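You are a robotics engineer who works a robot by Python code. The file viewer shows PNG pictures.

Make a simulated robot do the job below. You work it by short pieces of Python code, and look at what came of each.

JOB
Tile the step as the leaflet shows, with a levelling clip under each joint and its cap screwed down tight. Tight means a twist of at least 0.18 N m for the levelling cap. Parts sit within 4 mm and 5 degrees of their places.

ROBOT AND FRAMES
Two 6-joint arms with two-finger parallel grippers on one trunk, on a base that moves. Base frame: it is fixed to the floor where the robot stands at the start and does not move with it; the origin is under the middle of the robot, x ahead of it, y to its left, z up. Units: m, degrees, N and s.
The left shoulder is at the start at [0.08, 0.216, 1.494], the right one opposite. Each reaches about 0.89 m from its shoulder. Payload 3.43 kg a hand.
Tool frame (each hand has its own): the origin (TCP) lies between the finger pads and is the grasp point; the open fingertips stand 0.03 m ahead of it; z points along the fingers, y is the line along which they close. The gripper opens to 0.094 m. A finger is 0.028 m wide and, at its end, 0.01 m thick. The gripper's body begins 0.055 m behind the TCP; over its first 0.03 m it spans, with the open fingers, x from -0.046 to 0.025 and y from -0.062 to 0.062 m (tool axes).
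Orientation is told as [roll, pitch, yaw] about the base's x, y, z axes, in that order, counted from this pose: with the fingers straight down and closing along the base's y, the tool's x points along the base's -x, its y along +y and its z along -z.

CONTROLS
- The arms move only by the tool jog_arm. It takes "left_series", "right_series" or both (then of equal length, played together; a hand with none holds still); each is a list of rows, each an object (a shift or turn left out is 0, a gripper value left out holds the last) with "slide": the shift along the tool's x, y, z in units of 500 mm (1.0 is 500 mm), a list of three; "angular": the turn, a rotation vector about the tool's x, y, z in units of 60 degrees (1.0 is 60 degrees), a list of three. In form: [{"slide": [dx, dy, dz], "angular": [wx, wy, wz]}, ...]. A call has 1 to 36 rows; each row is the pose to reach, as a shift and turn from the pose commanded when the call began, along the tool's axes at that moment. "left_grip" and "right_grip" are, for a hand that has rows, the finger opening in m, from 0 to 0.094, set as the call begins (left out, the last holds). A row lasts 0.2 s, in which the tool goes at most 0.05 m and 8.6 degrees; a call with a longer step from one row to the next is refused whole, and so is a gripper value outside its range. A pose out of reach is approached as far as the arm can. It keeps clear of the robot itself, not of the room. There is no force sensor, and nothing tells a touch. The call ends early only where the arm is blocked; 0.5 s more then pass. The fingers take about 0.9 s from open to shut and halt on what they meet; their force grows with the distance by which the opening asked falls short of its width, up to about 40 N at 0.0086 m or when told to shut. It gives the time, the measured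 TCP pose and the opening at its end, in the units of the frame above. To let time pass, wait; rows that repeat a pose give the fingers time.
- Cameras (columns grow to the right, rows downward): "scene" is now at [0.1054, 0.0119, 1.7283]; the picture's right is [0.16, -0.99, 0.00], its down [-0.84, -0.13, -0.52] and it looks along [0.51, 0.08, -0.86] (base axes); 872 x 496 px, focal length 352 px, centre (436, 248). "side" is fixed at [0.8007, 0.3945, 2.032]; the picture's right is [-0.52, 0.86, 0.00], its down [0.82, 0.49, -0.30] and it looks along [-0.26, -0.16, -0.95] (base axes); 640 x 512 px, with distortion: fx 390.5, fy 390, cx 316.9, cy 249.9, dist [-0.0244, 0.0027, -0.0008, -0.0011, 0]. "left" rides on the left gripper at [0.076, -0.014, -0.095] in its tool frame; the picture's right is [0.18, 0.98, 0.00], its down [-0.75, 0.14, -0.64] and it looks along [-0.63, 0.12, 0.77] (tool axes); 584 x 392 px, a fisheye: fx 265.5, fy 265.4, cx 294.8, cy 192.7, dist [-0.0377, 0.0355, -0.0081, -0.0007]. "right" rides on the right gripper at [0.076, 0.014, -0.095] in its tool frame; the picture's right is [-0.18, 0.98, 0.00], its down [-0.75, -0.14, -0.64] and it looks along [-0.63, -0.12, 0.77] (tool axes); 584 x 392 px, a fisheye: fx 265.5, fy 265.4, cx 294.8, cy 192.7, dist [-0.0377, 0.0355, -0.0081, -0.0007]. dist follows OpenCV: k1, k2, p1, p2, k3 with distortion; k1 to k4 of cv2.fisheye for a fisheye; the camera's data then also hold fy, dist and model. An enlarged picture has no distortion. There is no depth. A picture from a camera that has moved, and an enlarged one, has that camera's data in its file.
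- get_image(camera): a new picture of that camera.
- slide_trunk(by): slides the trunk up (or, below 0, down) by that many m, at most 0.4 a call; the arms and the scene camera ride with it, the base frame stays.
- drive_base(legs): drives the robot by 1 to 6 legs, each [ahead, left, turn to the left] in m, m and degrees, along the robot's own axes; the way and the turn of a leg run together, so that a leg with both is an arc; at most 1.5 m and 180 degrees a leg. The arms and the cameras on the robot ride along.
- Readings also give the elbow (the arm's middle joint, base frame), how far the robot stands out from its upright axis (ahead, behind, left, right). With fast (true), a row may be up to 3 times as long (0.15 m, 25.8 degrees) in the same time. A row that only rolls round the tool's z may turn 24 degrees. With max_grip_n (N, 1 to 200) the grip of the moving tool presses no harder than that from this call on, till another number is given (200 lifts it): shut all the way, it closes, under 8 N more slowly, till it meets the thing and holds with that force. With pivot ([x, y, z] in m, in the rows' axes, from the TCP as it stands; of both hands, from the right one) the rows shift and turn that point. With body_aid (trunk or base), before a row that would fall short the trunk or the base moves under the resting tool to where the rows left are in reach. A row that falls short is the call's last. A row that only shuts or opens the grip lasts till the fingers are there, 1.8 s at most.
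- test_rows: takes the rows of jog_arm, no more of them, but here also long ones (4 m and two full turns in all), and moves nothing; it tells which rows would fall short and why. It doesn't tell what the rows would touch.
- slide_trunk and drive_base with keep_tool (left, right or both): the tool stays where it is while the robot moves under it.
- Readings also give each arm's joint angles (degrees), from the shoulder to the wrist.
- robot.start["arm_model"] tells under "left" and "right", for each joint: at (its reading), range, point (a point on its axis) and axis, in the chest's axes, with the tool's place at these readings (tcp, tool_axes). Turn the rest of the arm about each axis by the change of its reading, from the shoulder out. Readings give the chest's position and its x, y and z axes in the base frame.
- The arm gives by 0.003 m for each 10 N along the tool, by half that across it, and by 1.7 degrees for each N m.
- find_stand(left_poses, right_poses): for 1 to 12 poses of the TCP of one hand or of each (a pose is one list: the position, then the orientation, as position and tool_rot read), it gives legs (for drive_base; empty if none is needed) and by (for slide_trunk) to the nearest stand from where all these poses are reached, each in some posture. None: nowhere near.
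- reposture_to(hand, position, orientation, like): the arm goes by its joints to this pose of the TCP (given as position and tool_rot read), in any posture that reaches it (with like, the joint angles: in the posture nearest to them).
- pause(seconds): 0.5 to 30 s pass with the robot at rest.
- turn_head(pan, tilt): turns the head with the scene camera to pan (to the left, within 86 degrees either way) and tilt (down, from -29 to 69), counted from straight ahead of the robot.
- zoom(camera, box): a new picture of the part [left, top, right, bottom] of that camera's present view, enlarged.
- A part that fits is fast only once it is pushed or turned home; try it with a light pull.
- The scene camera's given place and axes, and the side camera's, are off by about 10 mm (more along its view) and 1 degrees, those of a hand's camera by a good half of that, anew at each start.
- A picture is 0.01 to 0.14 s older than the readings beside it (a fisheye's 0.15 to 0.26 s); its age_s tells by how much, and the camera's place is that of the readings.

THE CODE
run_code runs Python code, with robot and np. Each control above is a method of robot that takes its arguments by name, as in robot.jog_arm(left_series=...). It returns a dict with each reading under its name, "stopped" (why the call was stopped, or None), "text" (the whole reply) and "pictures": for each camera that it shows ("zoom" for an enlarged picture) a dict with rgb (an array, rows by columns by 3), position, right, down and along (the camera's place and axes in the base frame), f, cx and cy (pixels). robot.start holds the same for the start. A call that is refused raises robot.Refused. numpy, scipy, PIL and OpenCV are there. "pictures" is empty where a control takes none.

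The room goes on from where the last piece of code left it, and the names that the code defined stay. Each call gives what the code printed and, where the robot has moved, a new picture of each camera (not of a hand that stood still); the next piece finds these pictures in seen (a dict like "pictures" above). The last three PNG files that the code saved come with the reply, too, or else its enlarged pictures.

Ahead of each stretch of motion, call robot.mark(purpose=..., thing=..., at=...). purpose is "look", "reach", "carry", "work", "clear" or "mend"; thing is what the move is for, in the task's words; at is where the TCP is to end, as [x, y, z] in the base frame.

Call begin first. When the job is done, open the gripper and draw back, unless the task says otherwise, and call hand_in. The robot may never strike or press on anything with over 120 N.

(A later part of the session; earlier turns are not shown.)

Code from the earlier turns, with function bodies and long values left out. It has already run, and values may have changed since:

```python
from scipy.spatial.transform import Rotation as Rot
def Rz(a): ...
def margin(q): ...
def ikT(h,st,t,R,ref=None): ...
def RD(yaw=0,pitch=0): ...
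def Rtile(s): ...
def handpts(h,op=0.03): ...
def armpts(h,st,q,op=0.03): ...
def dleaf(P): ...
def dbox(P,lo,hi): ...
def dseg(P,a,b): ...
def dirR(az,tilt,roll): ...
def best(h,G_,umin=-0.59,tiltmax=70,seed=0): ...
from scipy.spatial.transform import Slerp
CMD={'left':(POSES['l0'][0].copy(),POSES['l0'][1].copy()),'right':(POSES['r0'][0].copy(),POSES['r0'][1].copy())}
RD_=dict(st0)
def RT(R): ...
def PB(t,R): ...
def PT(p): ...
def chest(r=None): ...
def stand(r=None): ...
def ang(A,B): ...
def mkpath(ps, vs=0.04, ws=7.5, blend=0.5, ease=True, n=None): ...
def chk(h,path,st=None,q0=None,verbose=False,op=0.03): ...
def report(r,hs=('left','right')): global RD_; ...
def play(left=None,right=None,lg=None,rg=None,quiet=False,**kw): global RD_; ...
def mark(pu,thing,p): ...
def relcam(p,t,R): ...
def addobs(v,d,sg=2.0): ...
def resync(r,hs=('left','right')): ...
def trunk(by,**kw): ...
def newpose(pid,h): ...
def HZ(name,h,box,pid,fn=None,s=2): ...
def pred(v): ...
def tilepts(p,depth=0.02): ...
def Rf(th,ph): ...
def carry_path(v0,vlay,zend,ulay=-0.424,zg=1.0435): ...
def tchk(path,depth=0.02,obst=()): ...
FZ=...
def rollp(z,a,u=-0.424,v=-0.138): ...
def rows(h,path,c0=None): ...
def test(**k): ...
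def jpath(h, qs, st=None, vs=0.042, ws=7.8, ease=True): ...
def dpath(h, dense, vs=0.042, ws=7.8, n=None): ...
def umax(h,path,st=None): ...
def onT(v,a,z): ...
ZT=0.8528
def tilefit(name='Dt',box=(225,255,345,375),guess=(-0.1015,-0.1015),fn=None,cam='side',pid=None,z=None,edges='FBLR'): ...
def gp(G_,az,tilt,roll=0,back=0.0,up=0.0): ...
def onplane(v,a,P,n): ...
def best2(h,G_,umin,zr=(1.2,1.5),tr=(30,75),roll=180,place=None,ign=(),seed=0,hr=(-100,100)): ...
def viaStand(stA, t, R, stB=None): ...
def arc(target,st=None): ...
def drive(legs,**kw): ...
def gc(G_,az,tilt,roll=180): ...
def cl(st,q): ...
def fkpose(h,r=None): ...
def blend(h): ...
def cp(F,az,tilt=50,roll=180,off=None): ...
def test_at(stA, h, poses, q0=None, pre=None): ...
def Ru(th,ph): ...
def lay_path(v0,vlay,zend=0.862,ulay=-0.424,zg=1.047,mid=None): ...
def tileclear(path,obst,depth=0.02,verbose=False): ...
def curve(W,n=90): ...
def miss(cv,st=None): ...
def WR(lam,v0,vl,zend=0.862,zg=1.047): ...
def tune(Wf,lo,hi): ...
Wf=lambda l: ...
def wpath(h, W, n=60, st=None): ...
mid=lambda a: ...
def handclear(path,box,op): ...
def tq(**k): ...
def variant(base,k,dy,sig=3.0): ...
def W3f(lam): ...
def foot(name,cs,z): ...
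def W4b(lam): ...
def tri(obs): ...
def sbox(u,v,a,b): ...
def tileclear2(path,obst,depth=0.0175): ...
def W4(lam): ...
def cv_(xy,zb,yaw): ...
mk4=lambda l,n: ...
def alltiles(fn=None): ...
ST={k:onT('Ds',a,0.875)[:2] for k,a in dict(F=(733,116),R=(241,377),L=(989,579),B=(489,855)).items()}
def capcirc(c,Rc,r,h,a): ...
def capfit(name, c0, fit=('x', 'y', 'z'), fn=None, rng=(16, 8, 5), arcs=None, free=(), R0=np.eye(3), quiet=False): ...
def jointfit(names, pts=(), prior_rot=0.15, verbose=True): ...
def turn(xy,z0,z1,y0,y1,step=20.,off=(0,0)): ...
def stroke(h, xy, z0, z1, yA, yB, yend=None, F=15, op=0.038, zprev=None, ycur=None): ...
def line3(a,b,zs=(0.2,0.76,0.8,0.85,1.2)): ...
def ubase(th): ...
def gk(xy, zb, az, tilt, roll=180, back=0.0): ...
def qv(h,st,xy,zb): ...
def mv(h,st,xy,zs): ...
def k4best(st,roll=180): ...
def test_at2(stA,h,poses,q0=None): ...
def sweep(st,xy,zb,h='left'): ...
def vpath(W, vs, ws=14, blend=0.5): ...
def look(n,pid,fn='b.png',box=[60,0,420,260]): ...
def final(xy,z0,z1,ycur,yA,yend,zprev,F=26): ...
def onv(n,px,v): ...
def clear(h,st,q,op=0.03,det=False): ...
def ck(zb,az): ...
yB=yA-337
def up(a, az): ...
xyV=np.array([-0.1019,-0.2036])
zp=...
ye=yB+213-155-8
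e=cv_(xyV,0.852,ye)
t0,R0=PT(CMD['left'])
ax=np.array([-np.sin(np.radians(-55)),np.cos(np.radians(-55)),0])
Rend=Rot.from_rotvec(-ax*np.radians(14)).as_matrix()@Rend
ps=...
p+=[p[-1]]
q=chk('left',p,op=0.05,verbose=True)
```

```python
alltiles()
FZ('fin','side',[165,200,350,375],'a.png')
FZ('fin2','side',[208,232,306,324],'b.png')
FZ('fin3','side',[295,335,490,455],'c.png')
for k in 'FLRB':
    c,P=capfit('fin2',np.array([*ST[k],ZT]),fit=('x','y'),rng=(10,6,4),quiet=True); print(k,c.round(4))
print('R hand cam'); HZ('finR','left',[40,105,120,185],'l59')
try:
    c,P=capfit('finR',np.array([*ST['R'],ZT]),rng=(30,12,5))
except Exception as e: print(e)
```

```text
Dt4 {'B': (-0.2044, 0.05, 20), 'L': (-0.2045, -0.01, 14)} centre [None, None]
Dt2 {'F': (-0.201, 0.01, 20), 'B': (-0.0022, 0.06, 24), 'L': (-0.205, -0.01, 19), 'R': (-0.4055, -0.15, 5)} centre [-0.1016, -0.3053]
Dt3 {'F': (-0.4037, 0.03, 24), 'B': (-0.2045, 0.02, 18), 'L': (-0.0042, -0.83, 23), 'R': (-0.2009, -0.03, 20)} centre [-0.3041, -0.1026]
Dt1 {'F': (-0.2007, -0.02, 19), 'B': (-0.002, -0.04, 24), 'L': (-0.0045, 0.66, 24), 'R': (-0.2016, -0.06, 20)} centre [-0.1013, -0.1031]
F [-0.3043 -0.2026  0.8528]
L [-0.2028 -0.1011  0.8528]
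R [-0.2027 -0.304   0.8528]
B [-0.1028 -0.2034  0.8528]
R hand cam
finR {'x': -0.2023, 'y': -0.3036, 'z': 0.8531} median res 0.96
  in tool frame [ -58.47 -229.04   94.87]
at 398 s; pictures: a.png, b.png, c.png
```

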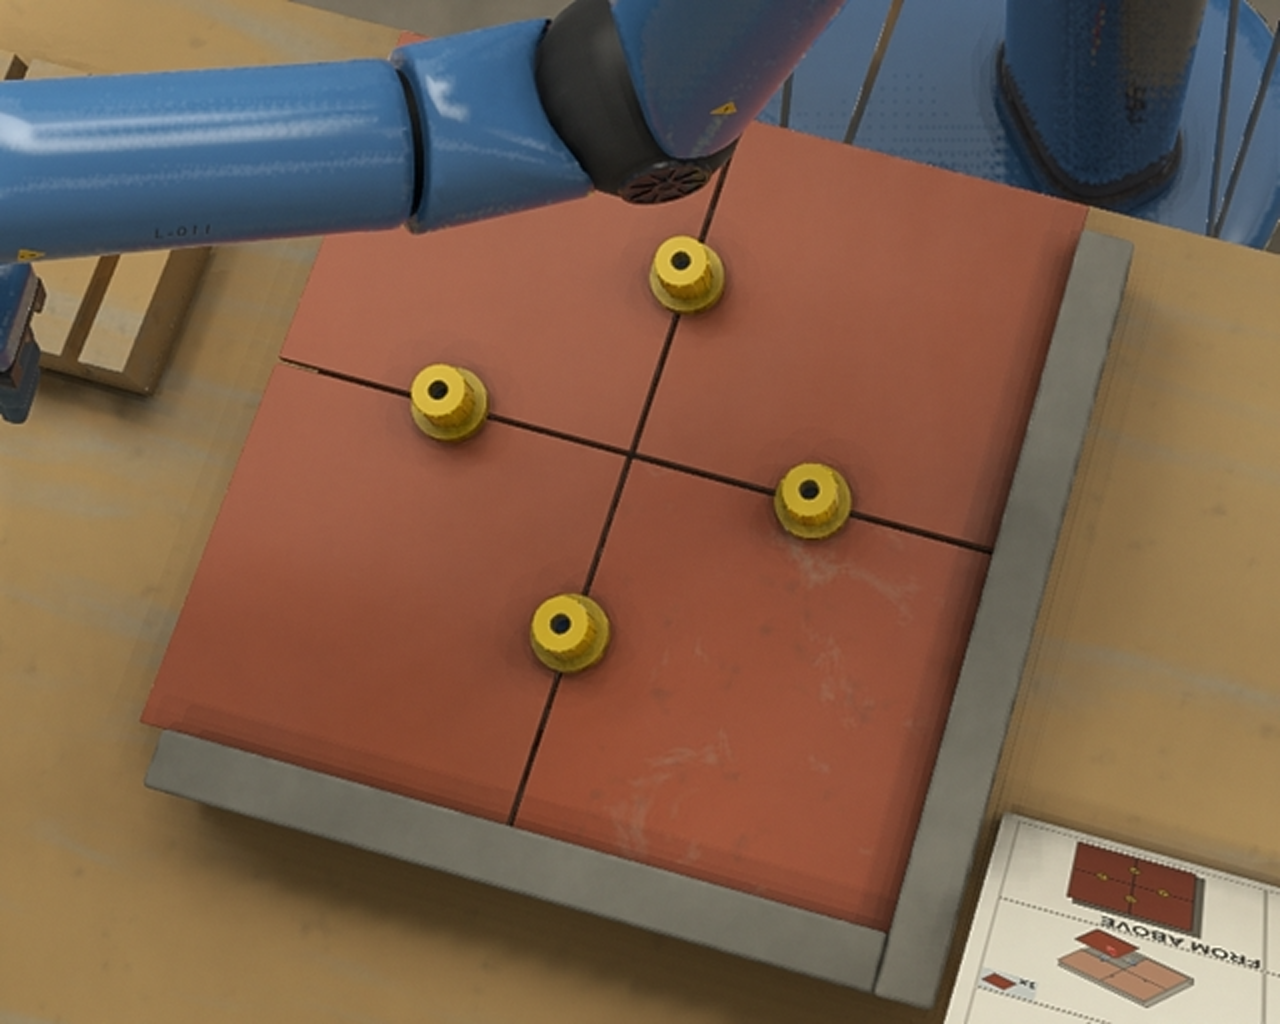

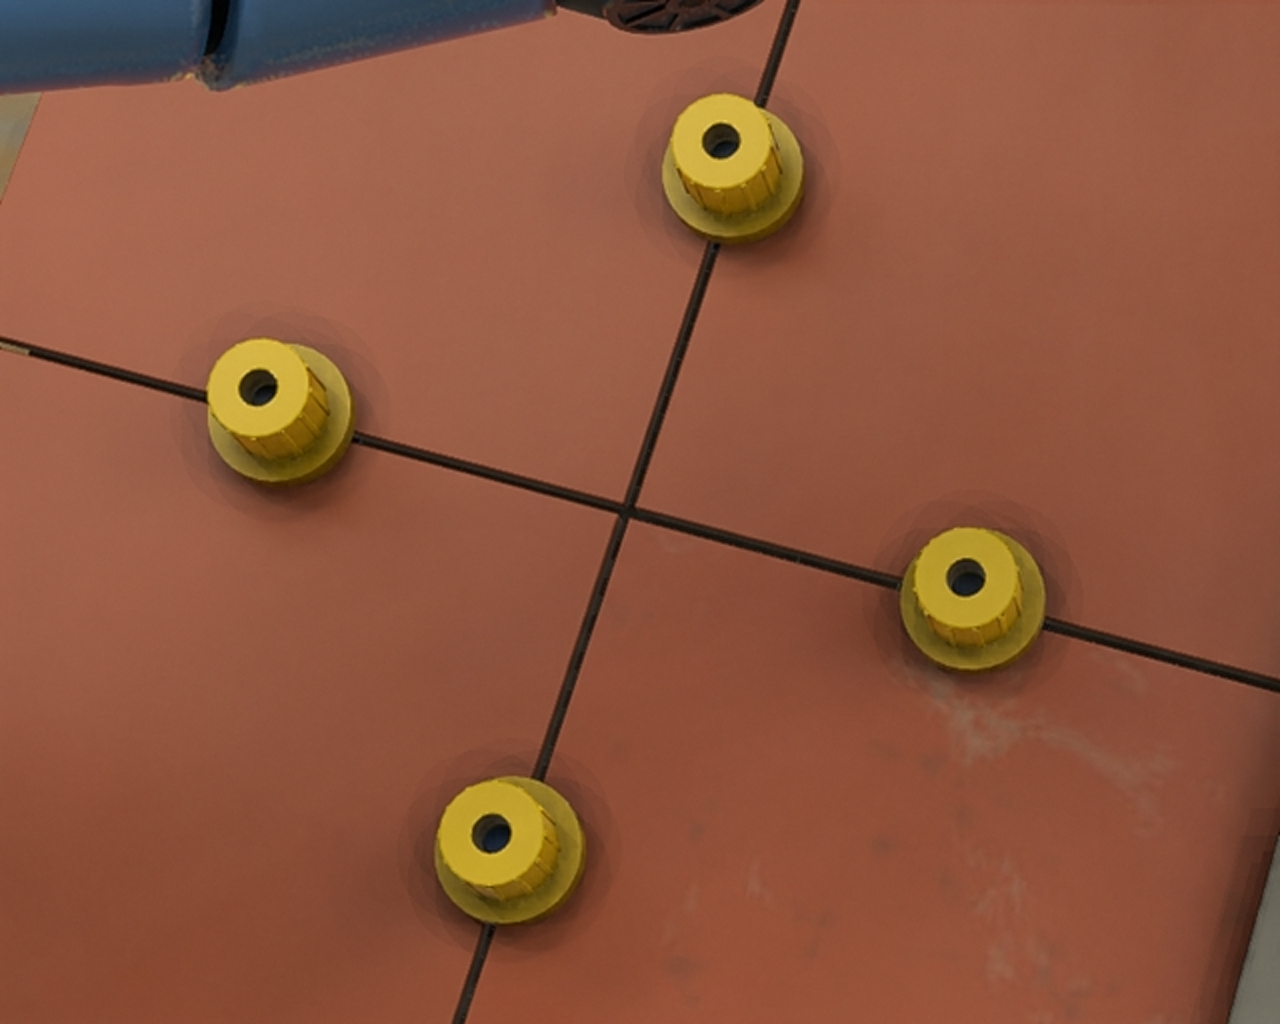

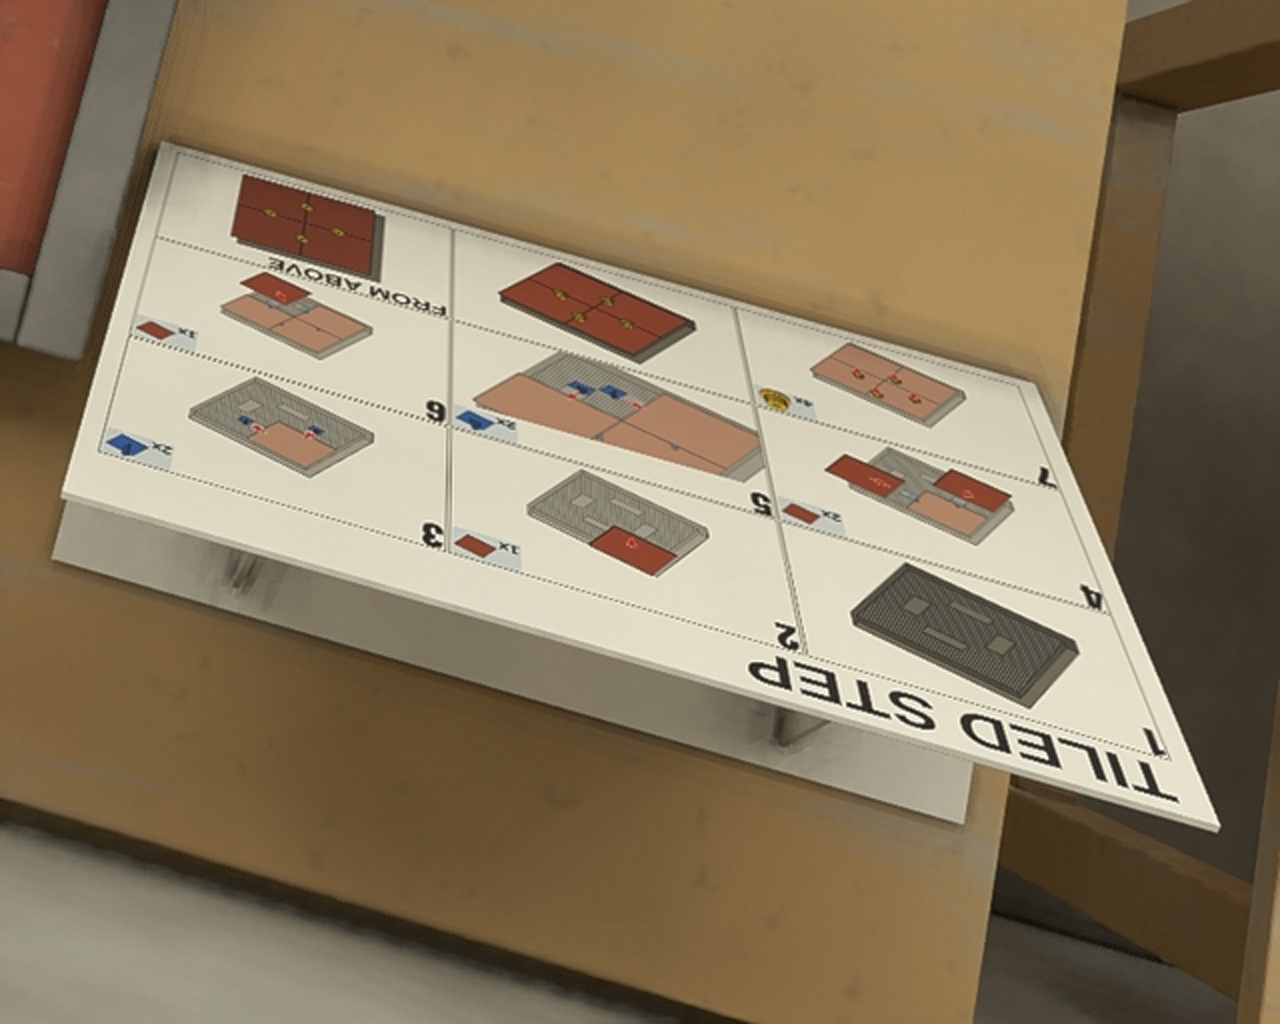

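Request:
hand_in()

```text
Handed in.
```

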